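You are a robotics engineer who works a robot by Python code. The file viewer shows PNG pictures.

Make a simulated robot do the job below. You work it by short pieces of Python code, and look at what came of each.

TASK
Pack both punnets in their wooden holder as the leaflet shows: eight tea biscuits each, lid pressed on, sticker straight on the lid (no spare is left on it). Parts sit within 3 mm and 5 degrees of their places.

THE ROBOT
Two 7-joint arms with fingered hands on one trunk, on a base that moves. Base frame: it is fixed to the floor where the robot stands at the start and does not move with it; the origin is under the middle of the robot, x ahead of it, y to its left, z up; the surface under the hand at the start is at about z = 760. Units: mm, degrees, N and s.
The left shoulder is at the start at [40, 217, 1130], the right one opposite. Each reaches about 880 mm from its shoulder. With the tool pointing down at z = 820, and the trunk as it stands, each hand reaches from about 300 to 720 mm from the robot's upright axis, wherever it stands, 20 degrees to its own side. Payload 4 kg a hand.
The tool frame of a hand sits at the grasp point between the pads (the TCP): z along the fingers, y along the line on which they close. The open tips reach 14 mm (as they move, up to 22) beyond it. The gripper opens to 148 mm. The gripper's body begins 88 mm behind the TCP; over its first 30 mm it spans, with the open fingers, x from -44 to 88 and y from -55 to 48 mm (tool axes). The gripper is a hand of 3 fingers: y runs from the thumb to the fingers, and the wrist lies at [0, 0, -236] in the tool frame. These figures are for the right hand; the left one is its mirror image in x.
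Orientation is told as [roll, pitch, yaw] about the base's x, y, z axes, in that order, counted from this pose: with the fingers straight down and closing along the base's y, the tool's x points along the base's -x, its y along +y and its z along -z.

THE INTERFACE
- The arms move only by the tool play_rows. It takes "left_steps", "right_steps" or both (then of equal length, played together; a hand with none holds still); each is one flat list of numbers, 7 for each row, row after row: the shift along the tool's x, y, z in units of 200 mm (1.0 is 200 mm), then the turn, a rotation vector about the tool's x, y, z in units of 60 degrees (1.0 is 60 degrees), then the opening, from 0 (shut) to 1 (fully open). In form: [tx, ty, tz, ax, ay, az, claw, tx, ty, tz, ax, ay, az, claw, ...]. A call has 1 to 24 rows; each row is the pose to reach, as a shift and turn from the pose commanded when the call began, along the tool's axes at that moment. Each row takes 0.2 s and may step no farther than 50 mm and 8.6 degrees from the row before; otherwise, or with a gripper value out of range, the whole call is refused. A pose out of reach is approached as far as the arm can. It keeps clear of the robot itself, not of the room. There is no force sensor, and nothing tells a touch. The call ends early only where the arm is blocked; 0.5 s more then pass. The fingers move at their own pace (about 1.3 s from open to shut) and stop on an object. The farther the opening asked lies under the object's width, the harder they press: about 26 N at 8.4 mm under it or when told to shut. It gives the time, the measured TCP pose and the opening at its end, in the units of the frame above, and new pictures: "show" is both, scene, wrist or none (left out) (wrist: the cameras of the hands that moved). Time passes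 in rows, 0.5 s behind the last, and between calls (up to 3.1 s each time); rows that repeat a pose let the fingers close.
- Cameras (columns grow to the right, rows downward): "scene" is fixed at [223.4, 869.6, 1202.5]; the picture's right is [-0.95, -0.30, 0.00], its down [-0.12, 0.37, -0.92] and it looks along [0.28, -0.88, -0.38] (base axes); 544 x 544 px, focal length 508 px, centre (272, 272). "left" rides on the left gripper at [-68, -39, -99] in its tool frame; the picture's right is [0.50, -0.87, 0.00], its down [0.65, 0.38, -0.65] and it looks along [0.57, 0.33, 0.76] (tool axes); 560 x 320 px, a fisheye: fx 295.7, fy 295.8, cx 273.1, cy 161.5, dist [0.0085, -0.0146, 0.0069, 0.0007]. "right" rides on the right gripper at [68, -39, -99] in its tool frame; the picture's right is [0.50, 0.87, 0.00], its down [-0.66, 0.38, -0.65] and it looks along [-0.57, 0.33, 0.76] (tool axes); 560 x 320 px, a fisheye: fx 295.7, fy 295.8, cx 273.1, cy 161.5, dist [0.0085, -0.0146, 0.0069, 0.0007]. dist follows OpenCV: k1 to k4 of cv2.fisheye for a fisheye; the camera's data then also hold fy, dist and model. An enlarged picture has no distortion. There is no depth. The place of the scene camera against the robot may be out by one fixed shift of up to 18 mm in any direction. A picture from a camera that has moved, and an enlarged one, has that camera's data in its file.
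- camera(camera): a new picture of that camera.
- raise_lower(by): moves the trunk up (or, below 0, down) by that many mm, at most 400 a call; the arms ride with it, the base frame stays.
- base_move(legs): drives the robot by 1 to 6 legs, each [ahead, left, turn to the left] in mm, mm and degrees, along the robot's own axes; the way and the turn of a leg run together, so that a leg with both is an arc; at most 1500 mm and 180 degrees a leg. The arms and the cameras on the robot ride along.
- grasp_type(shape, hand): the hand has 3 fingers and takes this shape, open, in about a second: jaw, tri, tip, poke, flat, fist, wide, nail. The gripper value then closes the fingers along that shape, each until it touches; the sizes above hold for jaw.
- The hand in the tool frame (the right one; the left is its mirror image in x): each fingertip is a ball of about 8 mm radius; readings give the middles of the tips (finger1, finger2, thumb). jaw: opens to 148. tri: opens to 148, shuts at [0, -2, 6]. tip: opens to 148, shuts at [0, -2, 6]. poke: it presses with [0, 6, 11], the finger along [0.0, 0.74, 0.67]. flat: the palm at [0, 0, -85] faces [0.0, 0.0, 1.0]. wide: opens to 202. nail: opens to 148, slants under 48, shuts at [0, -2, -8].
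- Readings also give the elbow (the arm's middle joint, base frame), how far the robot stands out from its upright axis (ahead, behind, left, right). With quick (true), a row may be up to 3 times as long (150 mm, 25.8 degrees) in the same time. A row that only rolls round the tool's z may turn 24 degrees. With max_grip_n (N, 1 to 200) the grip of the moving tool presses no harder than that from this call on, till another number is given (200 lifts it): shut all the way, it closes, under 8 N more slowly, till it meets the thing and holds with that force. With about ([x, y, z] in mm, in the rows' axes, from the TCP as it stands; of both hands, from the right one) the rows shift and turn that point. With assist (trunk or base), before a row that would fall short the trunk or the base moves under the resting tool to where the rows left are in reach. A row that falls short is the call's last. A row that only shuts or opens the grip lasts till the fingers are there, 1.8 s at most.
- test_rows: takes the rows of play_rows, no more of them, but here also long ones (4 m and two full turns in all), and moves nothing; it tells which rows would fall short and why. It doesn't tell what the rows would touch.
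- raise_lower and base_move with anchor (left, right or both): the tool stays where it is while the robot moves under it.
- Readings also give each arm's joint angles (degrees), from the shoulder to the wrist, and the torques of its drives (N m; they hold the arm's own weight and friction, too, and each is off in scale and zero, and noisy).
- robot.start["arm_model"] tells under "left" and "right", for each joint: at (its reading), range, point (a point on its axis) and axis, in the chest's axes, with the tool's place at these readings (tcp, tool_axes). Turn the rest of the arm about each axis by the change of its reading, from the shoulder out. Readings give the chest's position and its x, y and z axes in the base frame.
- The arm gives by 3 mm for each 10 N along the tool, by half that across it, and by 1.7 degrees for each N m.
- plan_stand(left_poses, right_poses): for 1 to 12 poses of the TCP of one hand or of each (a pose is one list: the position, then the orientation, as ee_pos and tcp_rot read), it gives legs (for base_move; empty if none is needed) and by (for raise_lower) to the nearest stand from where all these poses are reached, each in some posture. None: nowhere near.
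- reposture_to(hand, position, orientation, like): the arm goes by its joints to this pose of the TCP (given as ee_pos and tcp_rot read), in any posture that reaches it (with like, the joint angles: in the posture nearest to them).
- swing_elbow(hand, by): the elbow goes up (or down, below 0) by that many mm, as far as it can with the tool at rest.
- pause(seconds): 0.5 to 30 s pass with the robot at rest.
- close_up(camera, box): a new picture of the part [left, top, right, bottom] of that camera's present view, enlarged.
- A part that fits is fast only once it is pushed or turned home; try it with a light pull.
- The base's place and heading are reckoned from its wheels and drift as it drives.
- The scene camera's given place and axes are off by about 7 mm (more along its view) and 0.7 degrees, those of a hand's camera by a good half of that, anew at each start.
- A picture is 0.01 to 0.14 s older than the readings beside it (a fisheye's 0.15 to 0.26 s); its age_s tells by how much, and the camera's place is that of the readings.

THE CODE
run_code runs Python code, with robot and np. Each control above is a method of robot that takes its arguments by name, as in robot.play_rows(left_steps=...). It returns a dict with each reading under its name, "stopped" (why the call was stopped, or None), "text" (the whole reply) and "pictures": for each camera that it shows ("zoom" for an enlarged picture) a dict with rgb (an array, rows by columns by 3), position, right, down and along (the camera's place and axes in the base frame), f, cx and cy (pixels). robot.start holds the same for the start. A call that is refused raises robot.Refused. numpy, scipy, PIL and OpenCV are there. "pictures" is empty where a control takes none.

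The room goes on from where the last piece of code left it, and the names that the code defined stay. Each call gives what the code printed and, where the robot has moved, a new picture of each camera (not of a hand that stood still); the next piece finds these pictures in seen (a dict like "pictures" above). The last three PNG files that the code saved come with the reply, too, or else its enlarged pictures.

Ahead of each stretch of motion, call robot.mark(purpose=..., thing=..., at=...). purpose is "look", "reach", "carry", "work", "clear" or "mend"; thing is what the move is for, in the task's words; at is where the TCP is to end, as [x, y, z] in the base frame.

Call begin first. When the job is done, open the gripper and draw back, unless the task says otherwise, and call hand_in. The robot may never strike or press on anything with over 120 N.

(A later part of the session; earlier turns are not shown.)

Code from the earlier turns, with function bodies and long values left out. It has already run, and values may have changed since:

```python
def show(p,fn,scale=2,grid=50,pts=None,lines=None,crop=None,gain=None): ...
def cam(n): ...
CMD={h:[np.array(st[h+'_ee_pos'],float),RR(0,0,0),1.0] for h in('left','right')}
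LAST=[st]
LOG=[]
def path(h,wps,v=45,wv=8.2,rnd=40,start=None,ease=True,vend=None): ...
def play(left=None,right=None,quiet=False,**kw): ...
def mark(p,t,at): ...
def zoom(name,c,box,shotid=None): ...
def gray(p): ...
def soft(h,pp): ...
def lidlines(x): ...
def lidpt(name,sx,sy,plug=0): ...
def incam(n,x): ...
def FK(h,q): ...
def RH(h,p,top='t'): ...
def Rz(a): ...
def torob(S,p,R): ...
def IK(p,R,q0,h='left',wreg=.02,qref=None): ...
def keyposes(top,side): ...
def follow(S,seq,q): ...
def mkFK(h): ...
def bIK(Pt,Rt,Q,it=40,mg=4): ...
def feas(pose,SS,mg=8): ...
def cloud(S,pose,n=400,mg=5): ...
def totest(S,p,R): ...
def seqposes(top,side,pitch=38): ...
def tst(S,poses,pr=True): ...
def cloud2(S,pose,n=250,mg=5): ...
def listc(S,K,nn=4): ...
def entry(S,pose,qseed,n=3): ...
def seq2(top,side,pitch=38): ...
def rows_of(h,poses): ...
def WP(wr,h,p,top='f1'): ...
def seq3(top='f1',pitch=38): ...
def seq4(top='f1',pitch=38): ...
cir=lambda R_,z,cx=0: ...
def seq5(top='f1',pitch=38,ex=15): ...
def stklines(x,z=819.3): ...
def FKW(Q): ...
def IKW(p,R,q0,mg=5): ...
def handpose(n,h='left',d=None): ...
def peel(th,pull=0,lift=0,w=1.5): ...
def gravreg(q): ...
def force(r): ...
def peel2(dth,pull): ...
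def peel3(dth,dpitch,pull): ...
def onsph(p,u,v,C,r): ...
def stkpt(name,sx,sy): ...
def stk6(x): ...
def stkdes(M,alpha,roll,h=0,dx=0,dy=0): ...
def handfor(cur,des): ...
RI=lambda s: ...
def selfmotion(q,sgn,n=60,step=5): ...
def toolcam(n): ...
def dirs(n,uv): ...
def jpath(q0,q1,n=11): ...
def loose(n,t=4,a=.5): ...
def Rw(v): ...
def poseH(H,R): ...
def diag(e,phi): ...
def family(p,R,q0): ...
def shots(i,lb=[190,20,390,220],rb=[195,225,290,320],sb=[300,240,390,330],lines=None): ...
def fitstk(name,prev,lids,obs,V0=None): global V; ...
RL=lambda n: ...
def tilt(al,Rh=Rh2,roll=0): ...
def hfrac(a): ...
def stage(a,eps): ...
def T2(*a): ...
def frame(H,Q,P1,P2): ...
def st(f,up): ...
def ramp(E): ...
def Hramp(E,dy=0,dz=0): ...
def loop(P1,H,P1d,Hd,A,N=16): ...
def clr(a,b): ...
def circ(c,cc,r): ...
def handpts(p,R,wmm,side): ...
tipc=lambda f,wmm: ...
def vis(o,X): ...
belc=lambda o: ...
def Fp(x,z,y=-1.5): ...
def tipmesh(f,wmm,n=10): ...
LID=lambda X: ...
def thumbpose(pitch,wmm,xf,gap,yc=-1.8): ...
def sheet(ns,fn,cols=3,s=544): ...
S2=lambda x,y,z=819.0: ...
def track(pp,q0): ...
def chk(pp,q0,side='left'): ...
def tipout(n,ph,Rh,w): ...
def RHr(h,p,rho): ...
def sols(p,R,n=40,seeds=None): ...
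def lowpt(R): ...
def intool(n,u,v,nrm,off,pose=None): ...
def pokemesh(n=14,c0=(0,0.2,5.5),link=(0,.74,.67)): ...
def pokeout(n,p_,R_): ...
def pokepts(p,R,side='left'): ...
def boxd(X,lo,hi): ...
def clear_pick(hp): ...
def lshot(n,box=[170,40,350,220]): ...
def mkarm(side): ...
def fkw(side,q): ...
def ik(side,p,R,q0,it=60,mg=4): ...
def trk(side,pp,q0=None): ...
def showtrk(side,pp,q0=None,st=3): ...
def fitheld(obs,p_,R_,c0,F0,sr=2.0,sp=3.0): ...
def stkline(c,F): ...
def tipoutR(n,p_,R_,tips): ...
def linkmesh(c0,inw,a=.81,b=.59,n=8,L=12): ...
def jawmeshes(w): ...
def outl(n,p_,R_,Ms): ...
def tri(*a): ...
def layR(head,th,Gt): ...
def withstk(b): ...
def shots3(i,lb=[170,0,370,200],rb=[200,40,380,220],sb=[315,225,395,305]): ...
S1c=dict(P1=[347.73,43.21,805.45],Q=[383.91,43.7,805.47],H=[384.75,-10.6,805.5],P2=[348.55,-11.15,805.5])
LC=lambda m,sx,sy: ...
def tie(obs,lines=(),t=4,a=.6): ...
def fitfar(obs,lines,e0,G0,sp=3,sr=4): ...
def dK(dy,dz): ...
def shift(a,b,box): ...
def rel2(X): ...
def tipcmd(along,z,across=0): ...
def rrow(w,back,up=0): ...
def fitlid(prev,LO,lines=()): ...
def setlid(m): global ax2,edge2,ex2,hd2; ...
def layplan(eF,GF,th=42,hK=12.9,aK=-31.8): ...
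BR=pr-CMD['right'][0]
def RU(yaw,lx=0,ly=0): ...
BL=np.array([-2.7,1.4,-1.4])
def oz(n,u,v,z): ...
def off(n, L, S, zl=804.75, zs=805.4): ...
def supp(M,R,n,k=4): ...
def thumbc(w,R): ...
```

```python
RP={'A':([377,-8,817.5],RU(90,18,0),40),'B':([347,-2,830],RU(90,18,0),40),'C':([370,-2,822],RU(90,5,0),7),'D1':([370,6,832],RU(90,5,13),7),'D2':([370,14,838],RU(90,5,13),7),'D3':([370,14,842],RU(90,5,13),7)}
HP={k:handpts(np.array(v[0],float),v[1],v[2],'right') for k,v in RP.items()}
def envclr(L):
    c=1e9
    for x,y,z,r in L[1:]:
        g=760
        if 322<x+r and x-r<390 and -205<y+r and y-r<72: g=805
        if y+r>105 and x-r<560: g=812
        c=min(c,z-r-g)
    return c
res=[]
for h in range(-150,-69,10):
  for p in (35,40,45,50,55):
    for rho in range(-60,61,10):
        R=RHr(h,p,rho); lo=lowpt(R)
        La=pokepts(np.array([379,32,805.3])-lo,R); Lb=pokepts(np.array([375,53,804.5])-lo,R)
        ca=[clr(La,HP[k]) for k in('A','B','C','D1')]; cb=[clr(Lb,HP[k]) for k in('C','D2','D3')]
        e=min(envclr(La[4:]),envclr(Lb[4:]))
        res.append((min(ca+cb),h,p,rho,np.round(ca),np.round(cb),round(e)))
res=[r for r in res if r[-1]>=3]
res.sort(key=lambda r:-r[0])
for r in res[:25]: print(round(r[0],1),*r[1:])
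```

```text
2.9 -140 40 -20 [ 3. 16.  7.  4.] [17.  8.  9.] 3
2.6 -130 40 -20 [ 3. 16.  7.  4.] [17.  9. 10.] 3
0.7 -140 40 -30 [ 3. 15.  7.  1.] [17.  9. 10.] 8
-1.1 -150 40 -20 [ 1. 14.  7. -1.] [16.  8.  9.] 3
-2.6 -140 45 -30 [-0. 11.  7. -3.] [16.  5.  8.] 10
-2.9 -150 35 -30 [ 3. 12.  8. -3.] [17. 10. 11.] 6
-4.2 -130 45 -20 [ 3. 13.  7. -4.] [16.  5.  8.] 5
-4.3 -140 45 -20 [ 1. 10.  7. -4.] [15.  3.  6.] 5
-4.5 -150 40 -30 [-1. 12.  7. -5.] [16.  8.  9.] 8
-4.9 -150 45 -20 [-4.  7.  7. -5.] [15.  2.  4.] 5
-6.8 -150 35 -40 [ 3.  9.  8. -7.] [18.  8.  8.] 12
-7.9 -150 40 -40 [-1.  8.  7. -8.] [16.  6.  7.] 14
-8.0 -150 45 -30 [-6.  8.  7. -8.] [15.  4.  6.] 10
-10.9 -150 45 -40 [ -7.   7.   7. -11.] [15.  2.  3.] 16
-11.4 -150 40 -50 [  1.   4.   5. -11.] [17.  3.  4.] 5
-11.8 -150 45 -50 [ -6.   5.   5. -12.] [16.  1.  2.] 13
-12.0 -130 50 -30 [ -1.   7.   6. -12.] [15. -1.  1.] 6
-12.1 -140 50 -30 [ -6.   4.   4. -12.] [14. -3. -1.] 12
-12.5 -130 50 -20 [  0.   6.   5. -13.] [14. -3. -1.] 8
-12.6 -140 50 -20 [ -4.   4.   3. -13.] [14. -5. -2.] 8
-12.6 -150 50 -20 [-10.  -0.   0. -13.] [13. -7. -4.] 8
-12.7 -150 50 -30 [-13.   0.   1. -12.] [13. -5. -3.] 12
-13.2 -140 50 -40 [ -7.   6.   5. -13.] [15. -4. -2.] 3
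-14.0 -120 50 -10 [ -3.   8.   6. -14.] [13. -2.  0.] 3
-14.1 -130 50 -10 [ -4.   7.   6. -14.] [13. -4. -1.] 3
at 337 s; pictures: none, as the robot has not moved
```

```python
def envclr2(L):
    c=1e9
    for x,y,z,r in L:
        def bd(lo,hi): d=np.maximum(np.maximum(np.array(lo)-[x,y,z],[x,y,z]-np.array(hi)),0); return np.linalg.norm(d)-r
        c=min(c,z-r-760,bd([327,-200,700],[386,66,805.5]),bd([300,108,700],[560,400,805]))
    return c
def whichclr(a,b):
    D=np.linalg.norm(a[:,None,:3]-b[None,:,:3],axis=2)-a[:,None,3]-b[None,:,3]; i,j=np.unravel_index(D.argmin(),D.shape); return round(D.min()),i,j
res=[]
for h in range(-190,-59,10):
  for p in (20,25,30,35,40,45,50,55):
    for rho in range(-180,180,10):
        R=RHr(h,p,rho); lo=lowpt(R)
        La=pokepts(np.array([379,36,805.3])-lo,R); Lb=pokepts(np.array([377,53,804.5])-lo,R)
        e=min(envclr2(La[2:]),envclr2(Lb[2:]))
        if e<2.5: continue
        ca=[clr(La,HP[k]) for k in('A','B','C','D1')]; cb=[clr(Lb,HP[k]) for k in('C','D2','D3')]
        res.append((min(ca+cb),h,p,rho,np.round(ca),np.round(cb),round(e),whichclr(La,HP['A']),whichclr(La,HP['D1'])))
res.sort(key=lambda r:-r[0])
qL=LAST[0]['left_joint angles']
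for r in res[:40]:
    R=RHr(*r[1:4]); q,e,P_=ik('left',np.array([379,36,815.]),R,qL,it=120)
    print(round(r[0],1),*r[1:],q.round(0).astype(int),round(e,1),P_[5].round(0))
```

```text
5.1 -150 25 -20 [ 5. 20. 10.  6.] [20. 13. 15.] 3 (5, np.int64(0), np.int64(25)) (6, np.int64(7), np.int64(6)) [ 50  51 -72  99 -70  68 -84] 0.0 [564. 143. 915.]
5.1 -150 30 -20 [ 5. 20. 10.  6.] [19. 12. 13.] 6 (5, np.int64(0), np.int64(25)) (6, np.int64(7), np.int64(6)) [ 53  51 -74 102 -74  66 -77] 0.0 [556. 138. 933.]
5.0 -140 35 -30 [ 5. 19. 10.  5.] [19. 12. 13.] 9 (5, np.int64(0), np.int64(25)) (5, np.int64(7), np.int64(6)) [ 51  55 -73 112 -85  56 -46] 0.0 [527. 160. 950.]
4.9 -140 35 -20 [ 5. 20.  9.  7.] [19. 11. 12.] 8 (5, np.int64(1), np.int64(26)) (7, np.int64(1), np.int64(25)) [ 52  55 -74 112 -84  55 -56] 0.0 [527. 160. 950.]
4.9 -140 30 -30 [ 5. 20. 10.  6.] [20. 13. 15.] 5 (5, np.int64(0), np.int64(25)) (6, np.int64(7), np.int64(6)) [ 47  55 -70 110 -78  55 -54] 0.0 [535. 167. 933.]
4.7 -140 40 -20 [ 5. 20.  9.  5.] [18. 10. 11.] 10 (5, np.int64(2), np.int64(26)) (5, np.int64(10), np.int64(36)) [ 56  55 -76 115 -91  57 -48] 0.0 [517. 152. 967.]
4.7 -140 25 -20 [ 5. 20. 10.  7.] [20. 14. 15.] 3 (5, np.int64(0), np.int64(25)) (7, np.int64(1), np.int64(25)) [ 44  55 -68 107 -71  55 -72] 0.0 [543. 173. 915.]
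4.7 -140 30 -20 [ 5. 20. 10.  7.] [20. 12. 13.] 6 (5, np.int64(0), np.int64(25)) (7, np.int64(1), np.int64(25)) [ 48  55 -71 110 -77  54 -64] 0.0 [535. 167. 933.]
4.6 -130 35 -20 [ 5. 20.  9.  6.] [19. 11. 12.] 6 (5, np.int64(1), np.int64(26)) (6, np.int64(1), np.int64(25)) [ 48  58 -72 119 -94  45 -37] 0.0 [503. 184. 950.]
4.5 -130 40 -20 [ 4. 20.  9.  6.] [18. 10. 11.] 10 (4, np.int64(1), np.int64(26)) (6, np.int64(10), np.int64(36)) [  52   57  -75  121 -102   49  -29] 0.0 [495. 174. 967.]
4.4 -150 35 -20 [ 5. 20. 10.  4.] [19. 11. 12.] 8 (5, np.int64(1), np.int64(26)) (4, np.int64(9), np.int64(9)) [ 56  52 -77 105 -80  66 -71] 0.0 [546. 132. 950.]
4.2 -130 30 -20 [ 4. 20.  9.  7.] [20. 12. 14.] 4 (4, np.int64(0), np.int64(25)) (7, np.int64(1), np.int64(25)) [ 43  58 -69 117 -85  42 -47] 0.0 [510. 192. 933.]
4.1 -140 40 -30 [ 5. 19.  9.  4.] [18. 10. 12.] 9 (5, np.int64(1), np.int64(26)) (4, np.int64(9), np.int64(9)) [ 55  54 -75 115 -92  57 -38] 0.0 [517. 152. 967.]
4.1 -120 40 -20 [ 4. 20.  9.  6.] [18. 10. 11.] 3 (4, np.int64(1), np.int64(26)) (6, np.int64(2), np.int64(26)) [  49   59  -74  127 -118   45   -7] 0.0 [469. 192. 967.]
3.9 -140 40 -10 [ 4. 20.  9.  4.] [18.  9. 10.] 5 (4, np.int64(2), np.int64(26)) (4, np.int64(10), np.int64(36)) [ 56  55 -78 115 -91  56 -58] 0.0 [517. 152. 967.]
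3.6 -130 40 -10 [ 4. 21.  9.  4.] [17.  9. 10.] 5 (4, np.int64(2), np.int64(26)) (4, np.int64(10), np.int64(36)) [  53   57  -77  121 -101   48  -39] 0.0 [495. 174. 967.]
2.9 -120 40 -10 [ 3. 20.  8.  5.] [17.  9. 10.] 6 (3, np.int64(7), np.int64(31)) (5, np.int64(10), np.int64(36)) [  50   59  -76  127 -118   43  -16] 0.0 [469. 192. 967.]
2.5 -150 40 -20 [ 4. 16.  9.  2.] [18. 10. 11.] 10 (4, np.int64(10), np.int64(36)) (2, np.int64(10), np.int64(10)) [ 60  51 -79 108 -85  65 -64] 0.0 [535. 126. 967.]
2.1 -150 25 -30 [ 5. 17. 10.  2.] [20. 13. 14.] 8 (5, np.int64(0), np.int64(25)) (2, np.int64(7), np.int64(6)) [ 50  51 -72  99 -70  68 -74] 0.0 [564. 143. 915.]
1.1 -150 30 -30 [ 5. 17. 10.  1.] [20. 11. 12.] 9 (5, np.int64(0), np.int64(25)) (1, np.int64(7), np.int64(6)) [ 53  51 -74 102 -75  67 -67] 0.0 [556. 138. 933.]
1.1 -160 25 -20 [ 5. 17. 10.  1.] [20. 11. 12.] 3 (5, np.int64(0), np.int64(25)) (1, np.int64(7), np.int64(6)) [ 55  46 -77  92 -70  81 -95] 0.0 [580. 109. 915.]
0.8 -150 35 -30 [ 5. 16. 10.  1.] [19. 10. 11.] 9 (5, np.int64(1), np.int64(26)) (1, np.int64(7), np.int64(6)) [ 56  51 -76 105 -80  66 -60] 0.0 [546. 132. 950.]
0.3 -130 45 -30 [ 4. 17.  9.  0.] [18.  8. 11.] 5 (4, np.int64(1), np.int64(26)) (0, np.int64(36), np.int64(36)) [  55   56  -76  123 -109   55  -13] 0.0 [486. 164. 982.]
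0.3 -140 40 -40 [ 5. 16.  9.  0.] [18. 10. 11.] 3 (5, np.int64(0), np.int64(25)) (0, np.int64(7), np.int64(6)) [ 54  54 -74 115 -93  58 -28] 0.0 [517. 152. 967.]
-0.2 -140 45 -30 [ 3. 13.  9. -0.] [17.  7.  9.] 10 (3, np.int64(10), np.int64(36)) (0, np.int64(36), np.int64(36)) [ 58  54 -78 117 -99  60 -32] 0.0 [507. 143. 982.]
-0.2 -160 30 -20 [ 5. 17. 10. -0.] [19. 10. 11.] 6 (5, np.int64(1), np.int64(25)) (0, np.int64(9), np.int64(7)) [ 58  47 -78  95 -74  78 -89] 0.0 [571. 106. 933.]
-0.5 -150 25 -40 [ 5. 14. 10. -1.] [21. 10. 12.] 4 (5, np.int64(0), np.int64(25)) (-1, np.int64(7), np.int64(6)) [ 49  51 -71  99 -70  68 -64] 0.0 [564. 143. 915.]
-1.0 -140 45 -40 [ 2. 14.  9. -1.] [18.  7.  9.] 8 (2, np.int64(10), np.int64(36)) (-1, np.int64(9), np.int64(9)) [ 57  53 -76 117 -99  61 -22] 0.0 [507. 143. 982.]
-1.1 -150 40 -30 [ 2. 15.  9. -1.] [18.  9. 10.] 9 (2, np.int64(10), np.int64(36)) (-1, np.int64(9), np.int64(9)) [ 59  51 -78 108 -86  66 -54] 0.0 [535. 126. 967.]
-1.3 -160 35 -20 [ 3. 16. 10. -1.] [18.  8.  9.] 9 (3, np.int64(10), np.int64(36)) (-1, np.int64(10), np.int64(9)) [ 61  47 -80  98 -78  76 -83] 0.0 [560. 102. 950.]
-2.1 -130 45 -20 [ 4. 16.  9. -2.] [17.  6.  9.] 10 (4, np.int64(7), np.int64(33)) (-2, np.int64(11), np.int64(36)) [  56   56  -78  123 -109   54  -23] 0.0 [486. 164. 982.]
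-2.4 -120 45 0 [-1. 20.  9. -2.] [17.  8.  9.] 3 (-1, np.int64(7), np.int64(31)) (-2, np.int64(11), np.int64(36)) [  56   57  -80  128 -123   49  -21] 0.0 [462. 180. 982.]
-2.5 -150 30 -40 [ 5. 13. 10. -2.] [20.  8.  9.] 8 (5, np.int64(0), np.int64(25)) (-2, np.int64(7), np.int64(6)) [ 52  51 -73 102 -75  67 -57] 0.0 [556. 138. 933.]
-2.7 -140 45 -20 [ 4. 13.  9. -3.] [17.  5.  7.] 10 (4, np.int64(2), np.int64(26)) (-3, np.int64(11), np.int64(36)) [ 59  54 -79 117 -98  59 -41] 0.0 [507. 143. 982.]
-2.9 -130 45 0 [-3. 18.  9. -3.] [18.  7.  9.] 3 (-3, np.int64(40), np.int64(36)) (-3, np.int64(11), np.int64(36)) [  59   56  -81  123 -108   52  -42] 0.0 [486. 164. 982.]
-3.1 -150 35 -40 [ 6. 13. 10. -3.] [19.  7.  8.] 9 (6, np.int64(0), np.int64(25)) (-3, np.int64(7), np.int64(6)) [ 55  51 -75 105 -81  66 -50] 0.0 [546. 132. 950.]
-3.2 -150 45 -20 [-0. 10.  9. -3.] [17.  3.  6.] 10 (0, np.int64(11), np.int64(36)) (-3, np.int64(11), np.int64(36)) [ 63  51 -81 111 -91  66 -57] 0.0 [523. 119. 982.]
-3.2 -110 45 0 [-3. 21.  8. -2.] [16.  8.  8.] 3 (-3, np.int64(7), np.int64(31)) (-2, np.int64(11), np.int64(36)) [  53   58  -79  134 -141   52   -1] 0.0 [436. 193. 982.]
-3.4 -120 45 -10 [-0. 18.  8. -3.] [16.  6.  9.] 9 (0, np.int64(7), np.int64(33)) (-3, np.int64(11), np.int64(36)) [  55   57  -78  128 -123   50  -12] 0.0 [462. 180. 982.]
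-3.5 -160 25 -30 [ 5. 12. 10. -4.] [20.  7.  8.] 8 (5, np.int64(0), np.int64(25)) (-4, np.int64(7), np.int64(6)) [ 55  46 -77  92 -70  81 -85] 0.0 [580. 109. 915.]
at 337 s; pictures: none, as the robot has not moved
```

```python
RL4=RHr(-142,35,-20); lo4=lowpt(RL4); print(lo4,BL,BR)
HOLD=np.array([369,52,804.4])
pL=HOLD+[0,0,7]-lo4-BL
ppL=soft('left',path('left',[(np.array([372,-10,850.]),RHr(-138,42,-12),0),(pL+[2,0,10],RL4,0),(pL,RL4,0)],v=26,wv=5))
WA=30; RA=RU(90,24,0); eq=supp(jawmeshes(WA)[2],RA,[-1,0,0]); print('eq',eq,'fing low',supp(jawmeshes(WA)[0],RA,[0,0,-1]),supp(jawmeshes(WA)[1],RA,[0,0,-1]))
pA=np.array([384.7+6,-8,803.5+12])-eq-BR
ppR=soft('right',path('right',[(np.array([350,-110,880.]),RU(70,12,-10),38/148),(pA+[0,-8,14],RA,WA/148),(pA,RA,WA/148)],v=24,wv=5))
n=max(len(ppL),len(ppR)); print(len(ppL),len(ppR))
ppR=[tuple(CMD['right'])]*2+ppR
n=max(len(ppL),len(ppR)); a=ppL+[ppL[-1]]*(n-len(ppL)); b=ppR+[ppR[-1]]*(n-len(ppR))
print([round(clr(pokepts(x[0],x[1]),handpts(y[0],y[1],y[2]*148,'right'))) for x,y in zip(a,b)])
print([round(envclr2(pokepts(x[0],x[1]))) for x in a])
showtrk('left',ppL); showtrk('right',ppR)
print(robot.test_rows(left_steps=rows_of('left',a[:24]),right_steps=rows_of('right',b[:24]))['text'][:600])
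```

```text
[ -2.93  -5.87 -11.55] [-2.7  1.4 -1.4] [-0.67 -0.5  -2.06]
eq [ 10.96  -0.   -14.68] fing low [-14.45  22.28 -11.39] [-14.45 -22.28 -11.39]
12 18
[76, 93, 106, 115, 122, 127, 134, 143, 135, 120, 104, 87, 71, 52, 30, 17, 12, 8, 6, 6]
[26, 27, 28, 28, 28, 26, 22, 14, 10, 7, 5, 5, 5, 5, 5, 5, 5, 5, 5, 5]
0 [366 -93 847] [  71   34  -83  105 -110   64  -38] e0.0 elb [ 557  280 1030] wr [ 467   15 1030]
3 [370 -34 849] [  65   44  -79  112 -102   61  -41] e0.0 elb [ 563  351 1016] wr [ 492   80 1015]
6 [375  27 841] [ 57  54 -75 116 -90  58 -50] e0.0 elb [ 556  421 1008] wr [517 145 987]
9 [375  56 826] [ 52  58 -74 115 -83  57 -58] e0.0 elb [ 548  451 1002] wr [527 175 962]
11 [375  56 824] [ 52  58 -74 115 -83  57 -58] e0.0 elb [ 547  451 1001] wr [527 175 960]
0 [ 322 -225  900] [ 100   28 -112   75  -80   91   11] e0.0 elb [  52 -280 1183] wr [ 322 -313 1119]
3 [ 327 -203  896] [ 100   25 -113   77  -82   91   12] e0.0 elb [  68 -272 1187] wr [ 338 -284 1117]
6 [ 339 -155  888] [ 101   18 -114   80  -84   91   12] e0.0 elb [ 106 -250 1194] wr [ 371 -217 1113]
9 [ 351 -108  878] [ 102   10 -115   82  -87   92   11] e0.0 elb [ 148 -219 1198] wr [ 402 -147 1104]
12 [365 -62 863] [ 101   -1 -117   76  -87   97    3] e0.0 elb [ 195 -172 1189] wr [ 440  -85 1085]
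15 [380 -15 842] [  99  -13 -121   67  -88  102   -6] e0.0 elb [ 238 -111 1171] wr [ 475  -16 1058]
18 [380  -7 832] [  98  -14 -121   66  -88  102   -6] e0.0 elb [ 241 -105 1163] wr [ 476   -7 1048]
19 [380  -7 832] [  98  -14 -121   66  -88  102   -6] e0.0 elb [ 241 -105 1163] wr [ 476   -7 1048]
every row is in reach
left fingertips at the last pose, as now bent (base frame): [[410.0, 68.0, 832.0], [386.0, 89.0, 840.0], [371.0, 54.0, 821.0]]
right fingertips at the last pose, as now bent (base frame): [[364.0, -36.0, 832.0], [364.0, 16.0, 832.0], [405.0, -10.0, 814.0]]
at 337 s; pictures: scene
```

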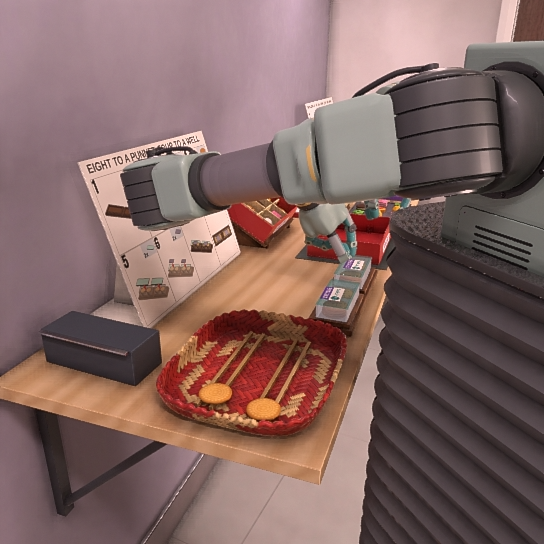

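```python
print(whichclr(pokepts(a[-1][0],a[-1][1]),handpts(b[-1][0],b[-1][1],30,'right')))
for h,p,rho in[(-142,35,-20),(-135,35,-20),(-130,32,-20),(-135,30,-20),(-142,30,-20),(-125,35,-15)]:
    R=RHr(h,p,rho); L=pokepts(HOLD-lowpt(R),R); out=[]
    for pp_,RR_,w in[(pA+BR,RA,30),(np.array([384.7,-8,803.5])-eq,RA,30),(np.array([373,-2,815.])-eq,RA,30),(np.array([370,-2,822.]),RU(90,5,0),7),(np.array([370,8,834.]),RU(90,5,13),7),(np.array([370,18,840.]),RU(90,5,13),7)]:
        out.append(tuple(int(x) for x in whichclr(L,handpts(pp_,RR_,w,'right'))))
    print(h,p,rho,round(envclr2(L[2:])),out)
```

```text
(5, np.int64(7), np.int64(31))
-142 35 -20 8 [(7, 7, 30), (6, 7, 31), (16, 3, 27), (13, 3, 29), (6, 3, 27), (3, 3, 26)]
-135 35 -20 8 [(8, 7, 30), (7, 7, 31), (16, 3, 27), (13, 3, 29), (6, 3, 27), (3, 3, 26)]
-130 32 -20 7 [(11, 7, 30), (9, 3, 29), (17, 3, 27), (14, 2, 27), (7, 3, 27), (4, 3, 26)]
-135 30 -20 6 [(12, 3, 27), (9, 3, 29), (18, 3, 27), (14, 2, 27), (8, 3, 27), (4, 3, 26)]
-142 30 -20 6 [(11, 6, 29), (9, 3, 29), (18, 3, 27), (14, 2, 27), (7, 3, 27), (4, 3, 26)]
-125 35 -15 5 [(8, 7, 30), (6, 7, 31), (16, 3, 27), (13, 3, 29), (6, 3, 27), (2, 3, 26)]
at 337 s; pictures: none, as the robot has not moved
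```

```python
RL4=RHr(-132,32,-20); lo4=lowpt(RL4)
pL=HOLD+[0,0,7]-lo4-BL
ppL=soft('left',path('left',[(np.array([372,-10,850.]),RHr(-132,41,-12),0),(pL+[2,0,10],RL4,0),(pL,RL4,0)],v=26,wv=5))
ppR=[tuple(CMD['right'])]*1+soft('right',path('right',[(np.array([350,-110,880.]),RU(70,12,-10),38/148),(pA+[0,-8,14],RA,WA/148),(pA,RA,WA/148)],v=24,wv=5))
n=max(len(ppL),len(ppR)); a=ppL+[ppL[-1]]*(n-len(ppL)); b=ppR+[ppR[-1]]*(n-len(ppR))
print([round(clr(pokepts(x[0],x[1]),handpts(y[0],y[1],y[2]*148,'right'))) for x,y in zip(a,b)])
mark('mend','sticker 1',pA)
r=play(left=ppL,right=ppR,max_grip_n=200)
shots3('84',lb=[170,40,370,240],rb=[190,80,370,260],sb=[295,255,375,335])
```

```text
[76, 86, 94, 102, 108, 115, 122, 133, 124, 109, 92, 76, 57, 35, 22, 16, 13, 11, 11]
left t 342.1 pos [372.6, 57.3, 824.4] err [-0.95  0.69  0.35] rot [-56.6, 16.7, -31.1] w 0.0 tips [[-17.0, 9.0, -32.8], [16.1, 9.3, -32.6], [-0.3, 0.4, 5.9]] q [45.8, 61.8, -71.7, 121.0, -84.5, 42.6, -46.7] elb [530.8, 478.1, 999.3]
right t 342.1 pos [381.3, -9.4, 832.0] err [ 0.89 -1.9  -0.24] rot [24.1, -0.2, 90.1] w 0.0 tips [[5.3, 2.9, 6.4], [-4.2, 3.3, 6.6], [-0.1, -4.9, 5.0]] q [96.6, -13.7, -119.8, 66.3, -90.8, 103.4, -6.0] elb [235.9, -106.3, 1154.6]
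at 342 s; pictures: scene, right, left, a.png, b.png, c.png
```

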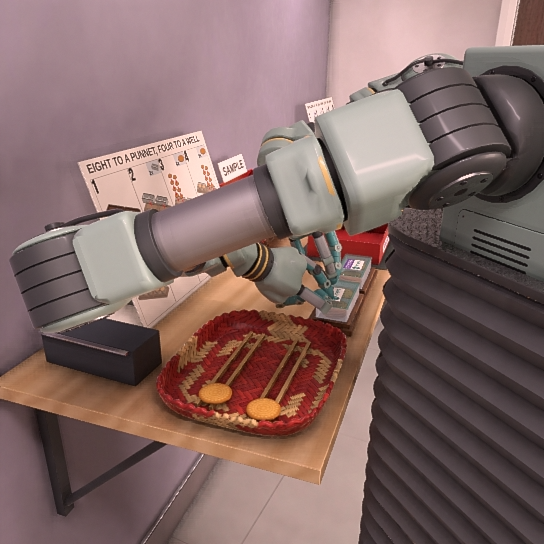

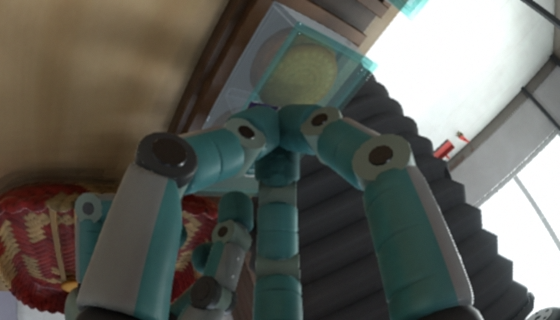

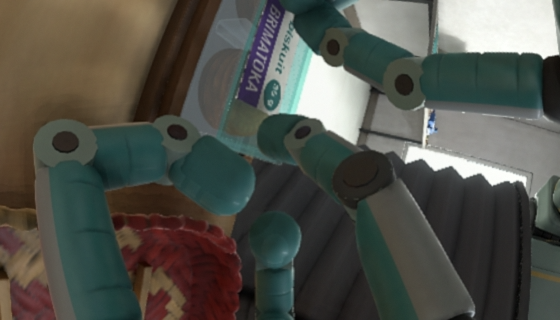

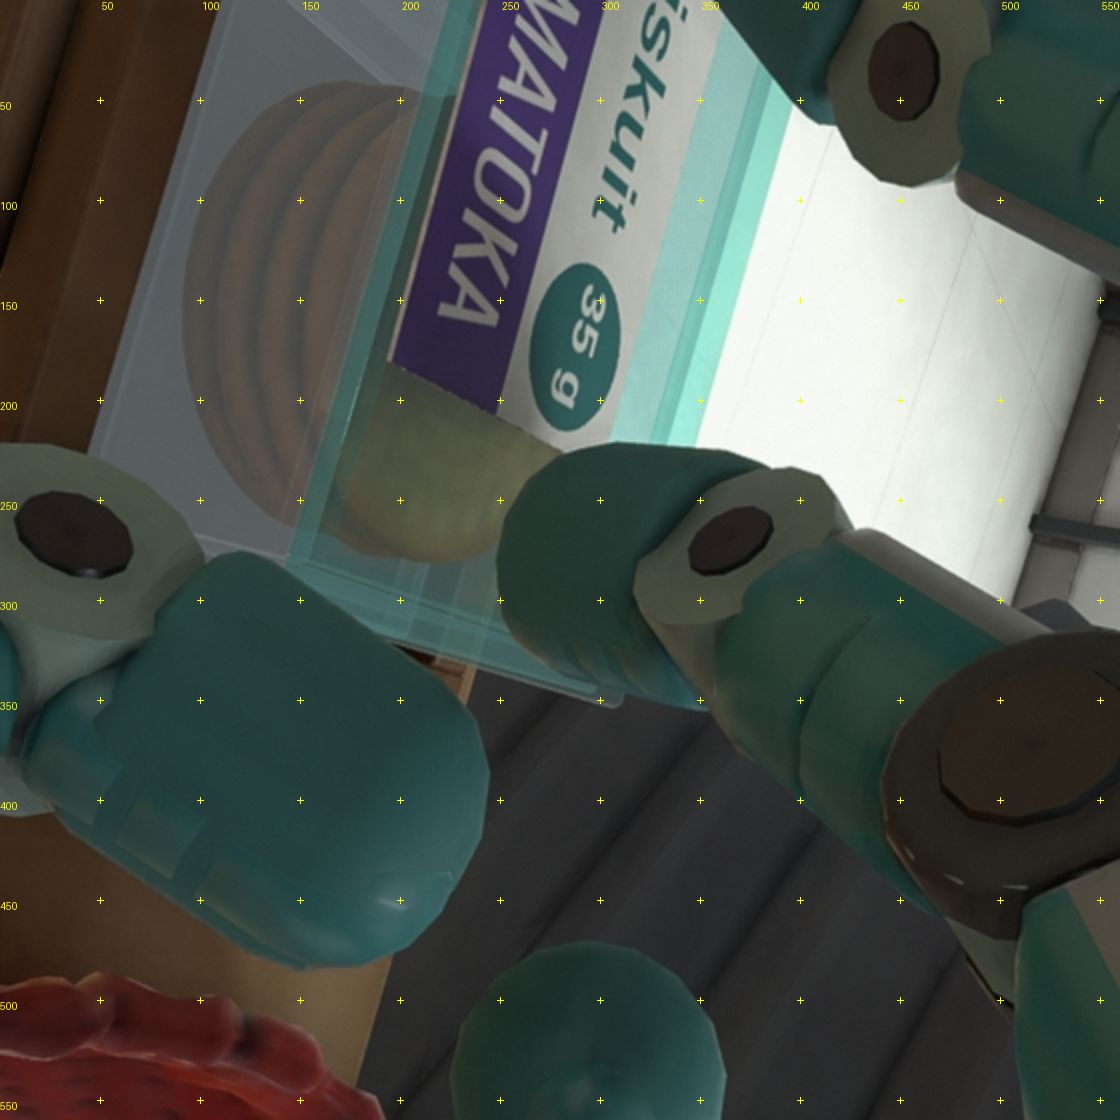

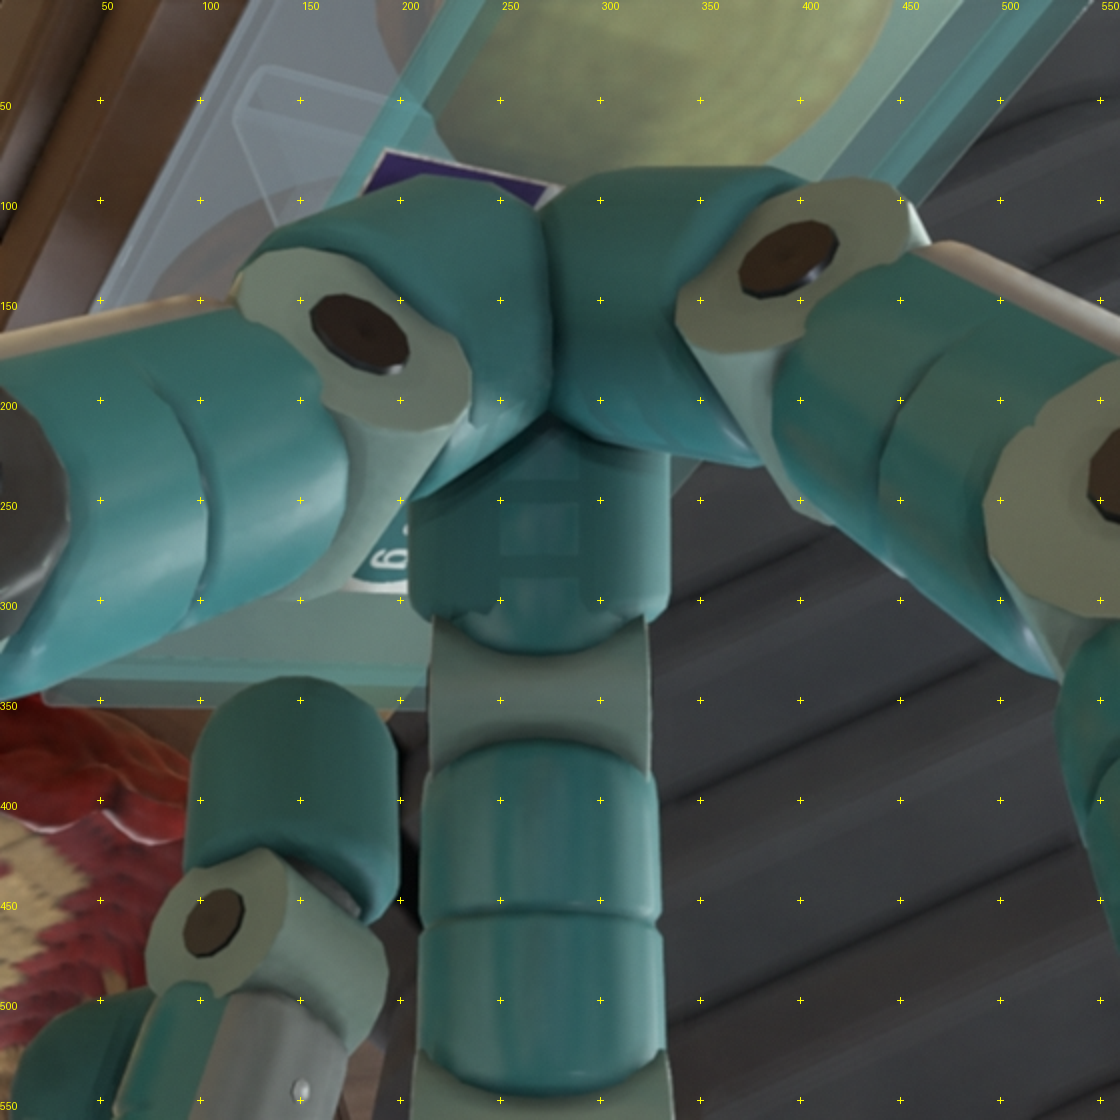

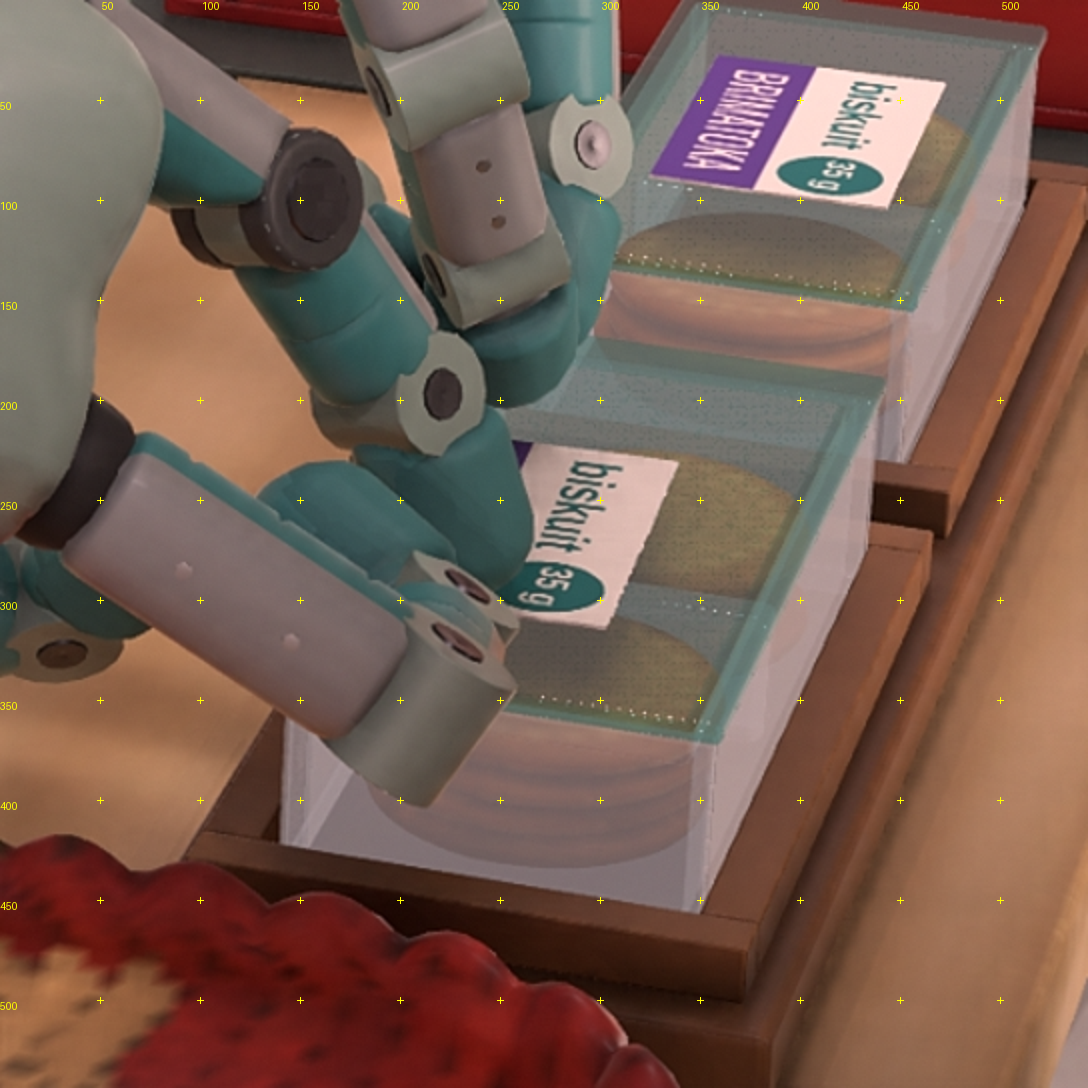

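```python
print(CMD['right'][2]*148, [round(x[2]*148,1) for x in b])
print(len(LOG))
for r_,c in LOG[-75:]:
    print(r_['t'],'R cmd %.1f'%(c['right'][2]*148),'w',r_['right_width'],r_.get('right_shape'),np.round(r_['right_fingertips'],0).astype(int).tolist(),'| L cmd %.1f'%(c['left'][2]*148),r_['left_width'],r_.get('left_shape'))
print(LAST[0]['text'][:300])
```

```text
0.20270270270270274 [44.0, 40.9, 35.7, 29.6, 23.4, 17.3, 11.1, 5.0, 0.3, 0.2, 0.2, 0.2, 0.2, 0.2, 0.2, 0.2, 0.2, 0.2, 0.2]
137
132.8 R cmd 92.0 w 92.2 jaw [[46, 27, 6], [-48, 27, 6], [0, -54, 6]] | L cmd 66.0 65.7 jaw
134.7 R cmd 76.5 w 76.8 jaw [[39, 23, 6], [-39, 23, 6], [0, -48, 6]] | L cmd 66.0 65.7 jaw
137.3 R cmd 92.0 w 92.1 jaw [[47, 27, 6], [-46, 28, 7], [0, -54, 6]] | L cmd 66.0 65.7 jaw
139.6 R cmd 92.0 w 92.1 jaw [[47, 27, 6], [-46, 28, 7], [0, -54, 6]] | L cmd 66.0 65.7 jaw
141.5 R cmd 76.5 w 76.9 jaw [[38, 23, 5], [-38, 23, 5], [0, -48, 6]] | L cmd 66.0 65.7 jaw
144.2 R cmd 76.5 w 76.9 jaw [[39, 23, 6], [-38, 24, 6], [0, -48, 6]] | L cmd 66.0 65.7 jaw
144.7 R cmd 76.5 w 76.9 jaw [[39, 23, 6], [-38, 24, 6], [0, -48, 6]] | L cmd 66.0 65.7 jaw
146.6 R cmd 76.5 w 77.0 jaw [[39, 23, 6], [-38, 24, 6], [0, -48, 6]] | L cmd 66.0 65.7 jaw
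150.5 R cmd 26.0 w 26.0 jaw [[15, 9, 4], [-15, 9, 4], [0, -18, 4]] | L cmd 66.0 65.7 jaw
152.5 R cmd 92.0 w 91.4 jaw [[47, 26, 6], [-47, 27, 6], [0, -54, 6]] | L cmd 66.0 65.7 jaw
155.0 R cmd 76.5 w 76.5 jaw [[39, 25, 6], [-40, 24, 6], [0, -48, 6]] | L cmd 66.0 65.7 jaw
159.6 R cmd 92.0 w 92.8 jaw [[46, 28, 6], [-46, 27, 6], [0, -52, 7]] | L cmd 66.0 65.7 jaw
162.7 R cmd 92.0 w 92.8 jaw [[46, 28, 6], [-46, 27, 6], [0, -52, 7]] | L cmd 66.0 65.7 jaw
167.9 R cmd 92.0 w 92.8 jaw [[46, 28, 6], [-46, 27, 6], [0, -52, 7]] | L cmd 39.0 38.1 jaw
171.0 R cmd 92.0 w 92.8 jaw [[46, 28, 6], [-46, 27, 6], [0, -52, 7]] | L cmd 22.0 20.5 jaw
174.6 R cmd 92.0 w 92.8 jaw [[46, 28, 6], [-46, 27, 6], [0, -52, 7]] | L cmd 3.5 6.1 jaw
176.2 R cmd 92.0 w 92.8 jaw [[46, 28, 6], [-46, 27, 6], [0, -52, 7]] | L cmd 3.5 3.4 jaw
178.4 R cmd 92.0 w 92.8 jaw [[46, 28, 6], [-46, 27, 6], [0, -52, 7]] | L cmd 1.5 10.1 jaw
179.9 R cmd 92.0 w 92.8 jaw [[46, 28, 6], [-46, 27, 6], [0, -52, 7]] | L cmd 1.5 9.6 jaw
181.2 R cmd 92.0 w 92.8 jaw [[46, 28, 6], [-46, 27, 6], [0, -52, 7]] | L cmd 1.5 7.0 jaw
182.3 R cmd 92.0 w 92.8 jaw [[46, 28, 6], [-46, 27, 6], [0, -52, 7]] | L cmd 1.5 4.1 jaw
186.0 R cmd 92.0 w 92.8 jaw [[46, 28, 6], [-46, 27, 6], [0, -52, 7]] | L cmd 1.5 4.1 jaw
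186.7 R cmd 92.0 w 92.8 jaw [[46, 28, 6], [-46, 27, 6], [0, -52, 7]] | L cmd 1.5 4.2 jaw
189.3 R cmd 92.0 w 92.8 jaw [[46, 28, 6], [-46, 27, 6], [0, -52, 7]] | L cmd 22.0 18.7 jaw
189.8 R cmd 92.0 w 92.8 jaw [[46, 28, 6], [-46, 27, 6], [0, -52, 7]] | L cmd 22.0 15.7 jaw
191.6 R cmd 92.0 w 92.8 jaw [[46, 28, 6], [-46, 27, 6], [0, -52, 7]] | L cmd 30.0 30.9 jaw
195.9 R cmd 92.0 w 92.8 jaw [[46, 28, 6], [-46, 27, 6], [0, -52, 7]] | L cmd 30.0 31.0 jaw
198.9 R cmd 92.0 w 92.8 jaw [[46, 28, 6], [-46, 27, 6], [0, -52, 7]] | L cmd 30.0 31.1 jaw
205.9 R cmd 92.0 w 92.8 jaw [[46, 28, 6], [-46, 27, 6], [0, -52, 7]] | L cmd 30.0 31.1 jaw
211.0 R cmd 92.0 w 92.8 jaw [[46, 28, 6], [-46, 27, 6], [0, -52, 7]] | L cmd 30.0 31.1 jaw
213.2 R cmd 92.0 w 92.8 jaw [[46, 28, 6], [-46, 27, 6], [0, -52, 7]] | L cmd 30.0 31.1 jaw
216.3 R cmd 92.0 w 92.8 jaw [[46, 28, 6], [-46, 27, 6], [0, -52, 7]] | L cmd 30.0 30.1 jaw
219.8 R cmd 92.0 w 92.8 jaw [[46, 28, 6], [-46, 27, 6], [0, -52, 7]] | L cmd 30.0 31.4 jaw
221.9 R cmd 92.0 w 92.8 jaw [[46, 28, 6], [-46, 27, 6], [0, -52, 7]] | L cmd 30.0 31.4 jaw
225.5 R cmd 92.0 w 92.8 jaw [[46, 28, 6], [-46, 27, 6], [0, -52, 7]] | L cmd 30.0 31.4 jaw
227.6 R cmd 92.0 w 92.8 jaw [[46, 28, 6], [-46, 27, 6], [0, -52, 7]] | L cmd 30.0 31.4 jaw
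231.9 R cmd 92.0 w 92.8 jaw [[46, 28, 6], [-46, 27, 6], [0, -52, 7]] | L cmd 30.0 31.4 jaw
236.7 R cmd 10.0 w 8.3 jaw [[10, 6, 6], [-11, 6, 6], [0, -12, 6]] | L cmd 30.0 30.7 jaw
240.2 R cmd 10.0 w 8.3 jaw [[10, 6, 6], [-11, 6, 6], [0, -12, 6]] | L cmd 30.0 31.1 jaw
244.2 R cmd 10.0 w 8.3 jaw [[10, 6, 6], [-11, 6, 6], [0, -12, 6]] | L cmd 22.0 21.8 nail
246.7 R cmd 10.0 w 8.3 jaw [[10, 6, 6], [-11, 6, 6], [0, -12, 6]] | L cmd 22.0 22.1 nail
251.4 R cmd 10.0 w 8.3 jaw [[10, 6, 6], [-11, 6, 6], [0, -12, 6]] | L cmd 24.0 24.9 jaw
253.1 R cmd 10.0 w 9.7 jaw [[10, 6, 6], [-11, 6, 6], [0, -12, 6]] | L cmd 24.0 24.9 jaw
255.1 R cmd 10.0 w 10.4 jaw [[11, 7, 6], [-11, 6, 6], [0, -13, 6]] | L cmd 24.0 24.9 jaw
260.2 R cmd 10.0 w 9.4 jaw [[10, 6, 6], [-11, 6, 6], [0, -13, 6]] | L cmd 13.5 13.0 jaw
264.4 R cmd 10.0 w 9.4 jaw [[10, 6, 6], [-11, 6, 6], [0, -13, 6]] | L cmd 13.5 11.1 jaw
269.9 R cmd 10.0 w 9.4 jaw [[10, 6, 6], [-11, 6, 6], [0, -13, 6]] | L cmd 22.0 21.5 jaw
272.2 R cmd 10.0 w 9.4 jaw [[10, 6, 6], [-11, 6, 6], [0, -13, 6]] | L cmd 22.0 21.5 jaw
274.8 R cmd 10.0 w 9.4 jaw [[10, 6, 6], [-11, 6, 6], [0, -13, 6]] | L cmd 0.0 0.0 jaw
276.3 R cmd 10.0 w 9.4 jaw [[10, 6, 6], [-11, 6, 6], [0, -13, 6]] | L cmd 0.0 0.0 jaw
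277.5 R cmd 10.0 w 9.4 jaw [[10, 6, 6], [-11, 6, 6], [0, -13, 6]] | L cmd 0.0 0.0 jaw
279.1 R cmd 10.0 w 9.4 jaw [[10, 6, 6], [-11, 6, 6], [0, -13, 6]] | L cmd 0.0 0.0 jaw
283.7 R cmd 10.0 w 9.4 jaw [[10, 6, 6], [-11, 6, 6], [0, -13, 6]] | L cmd 0.0 0.0 jaw
288.9 R cmd 10.0 w 9.4 jaw [[10, 6, 6], [-11, 6, 6], [0, -13, 6]] | L cmd 0.0 0.0 poke
290.1 R cmd 10.0 w 9.4 jaw [[10, 6, 6], [-11, 6, 6], [0, -13, 6]] | L cmd 0.0 0.0 poke
291.6 R cmd 10.0 w 9.4 jaw [[10, 6, 6], [-11, 6, 6], [0, -13, 6]] | L cmd 0.0 0.0 poke
293.9 R cmd 10.0 w 9.4 jaw [[10, 6, 6], [-11, 6, 6], [0, -13, 6]] | L cmd 0.0 0.0 poke
299.6 R cmd 30.0 w 28.5 jaw [[20, 12, 6], [-20, 12, 6], [0, -22, 5]] | L cmd 0.0 0.0 poke
301.1 R cmd 24.0 w 23.6 jaw [[17, 11, 7], [-17, 10, 6], [0, -20, 6]] | L cmd 0.0 0.0 poke
302.8 R cmd 2.5 w 8.2 jaw [[6, 4, 3], [-5, 4, 3], [0, -7, 4]] | L cmd 0.0 0.0 poke
304.2 R cmd 2.5 w 8.3 jaw [[6, 4, 3], [-5, 4, 3], [0, -7, 4]] | L cmd 0.0 0.0 poke
310.1 R cmd 2.5 w 8.2 jaw [[6, 4, 3], [-5, 4, 3], [0, -7, 4]] | L cmd 0.0 0.0 poke
311.2 R cmd 2.5 w 8.2 jaw [[6, 4, 3], [-5, 4, 3], [0, -7, 4]] | L cmd 0.0 0.0 poke
313.7 R cmd 2.5 w 8.2 jaw [[6, 4, 3], [-5, 4, 3], [0, -7, 4]] | L cmd 0.0 0.0 poke
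315.8 R cmd 2.5 w 8.2 jaw [[6, 4, 3], [-5, 4, 3], [0, -7, 4]] | L cmd 0.0 0.0 poke
318.4 R cmd 17.0 w 15.1 jaw [[9, 5, 2], [-8, 6, 2], [0, -10, 3]] | L cmd 0.0 0.0 poke
321.5 R cmd 2.5 w 8.7 jaw [[6, 4, 3], [-7, 2, 3], [0, -8, 3]] | L cmd 0.0 0.0 poke
323.0 R cmd 2.5 w 8.7 jaw [[6, 4, 3], [-7, 2, 3], [0, -8, 3]] | L cmd 0.0 0.0 poke
324.4 R cmd 2.5 w 8.7 jaw [[6, 4, 3], [-7, 2, 3], [0, -8, 3]] | L cmd 0.0 0.0 poke
325.9 R cmd 2.5 w 8.7 jaw [[6, 4, 3], [-7, 2, 3], [0, -8, 3]] | L cmd 0.0 0.0 poke
328.0 R cmd 29.0 w 29.1 jaw [[20, 11, 6], [-20, 11, 5], [0, -24, 6]] | L cmd 0.0 0.0 poke
329.4 R cmd 29.0 w 29.5 jaw [[20, 11, 6], [-20, 11, 5], [0, -23, 6]] | L cmd 0.0 0.0 poke
335.3 R cmd 44.0 w 44.3 jaw [[26, 15, 6], [-26, 16, 6], [-1, -30, 6]] | L cmd 0.0 0.0 poke
337.3 R cmd 44.0 w 44.3 jaw [[26, 15, 6], [-26, 16, 6], [-1, -30, 6]] | L cmd 0.0 0.0 poke
342.1 R cmd 0.2 w 0.0 jaw [[5, 3, 6], [-4, 3, 7], [0, -5, 5]] | L cmd 0.0 0.0 poke
t: 342.1
left_ee_pos: [372.6, 57.3, 824.4]
left_tcp_rot: [-56.6, 16.7, -31.1]
left_width: 0.0
left_shape: poke
left_fingertips: [[-17.0, 9.0, -32.8], [16.1, 9.3, -32.6], [-0.3, 0.4, 5.9]]
left_joint angles: [45.8, 61.8, -71.7, 121.0, -84.5, 42.6, -46.7]
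left_joint torques: [13.61, 5.14, 3.99, 2.57,
at 342 s; pictures: none, as the robot has not moved
```

```python
zoom('r85','right',[235,5,385,155]); zoom('r86','right',[225,75,285,135]); zoom('l85','left',[205,0,335,130])
S1=np.array([S1c[k] for k in('P1','Q','H','P2')]); Lc=[LC('M1f',a,b) for a in(-1,1) for b in(-1,1)]
for n,fn in [('r85','a.png'),('r86','b.png'),('l85','c.png')]: show(cam(n),fn,scale=2,grid=50,pts=np.r_[S1,Lc])
```

```text
at 342 s; pictures: a.png, b.png, c.png
```

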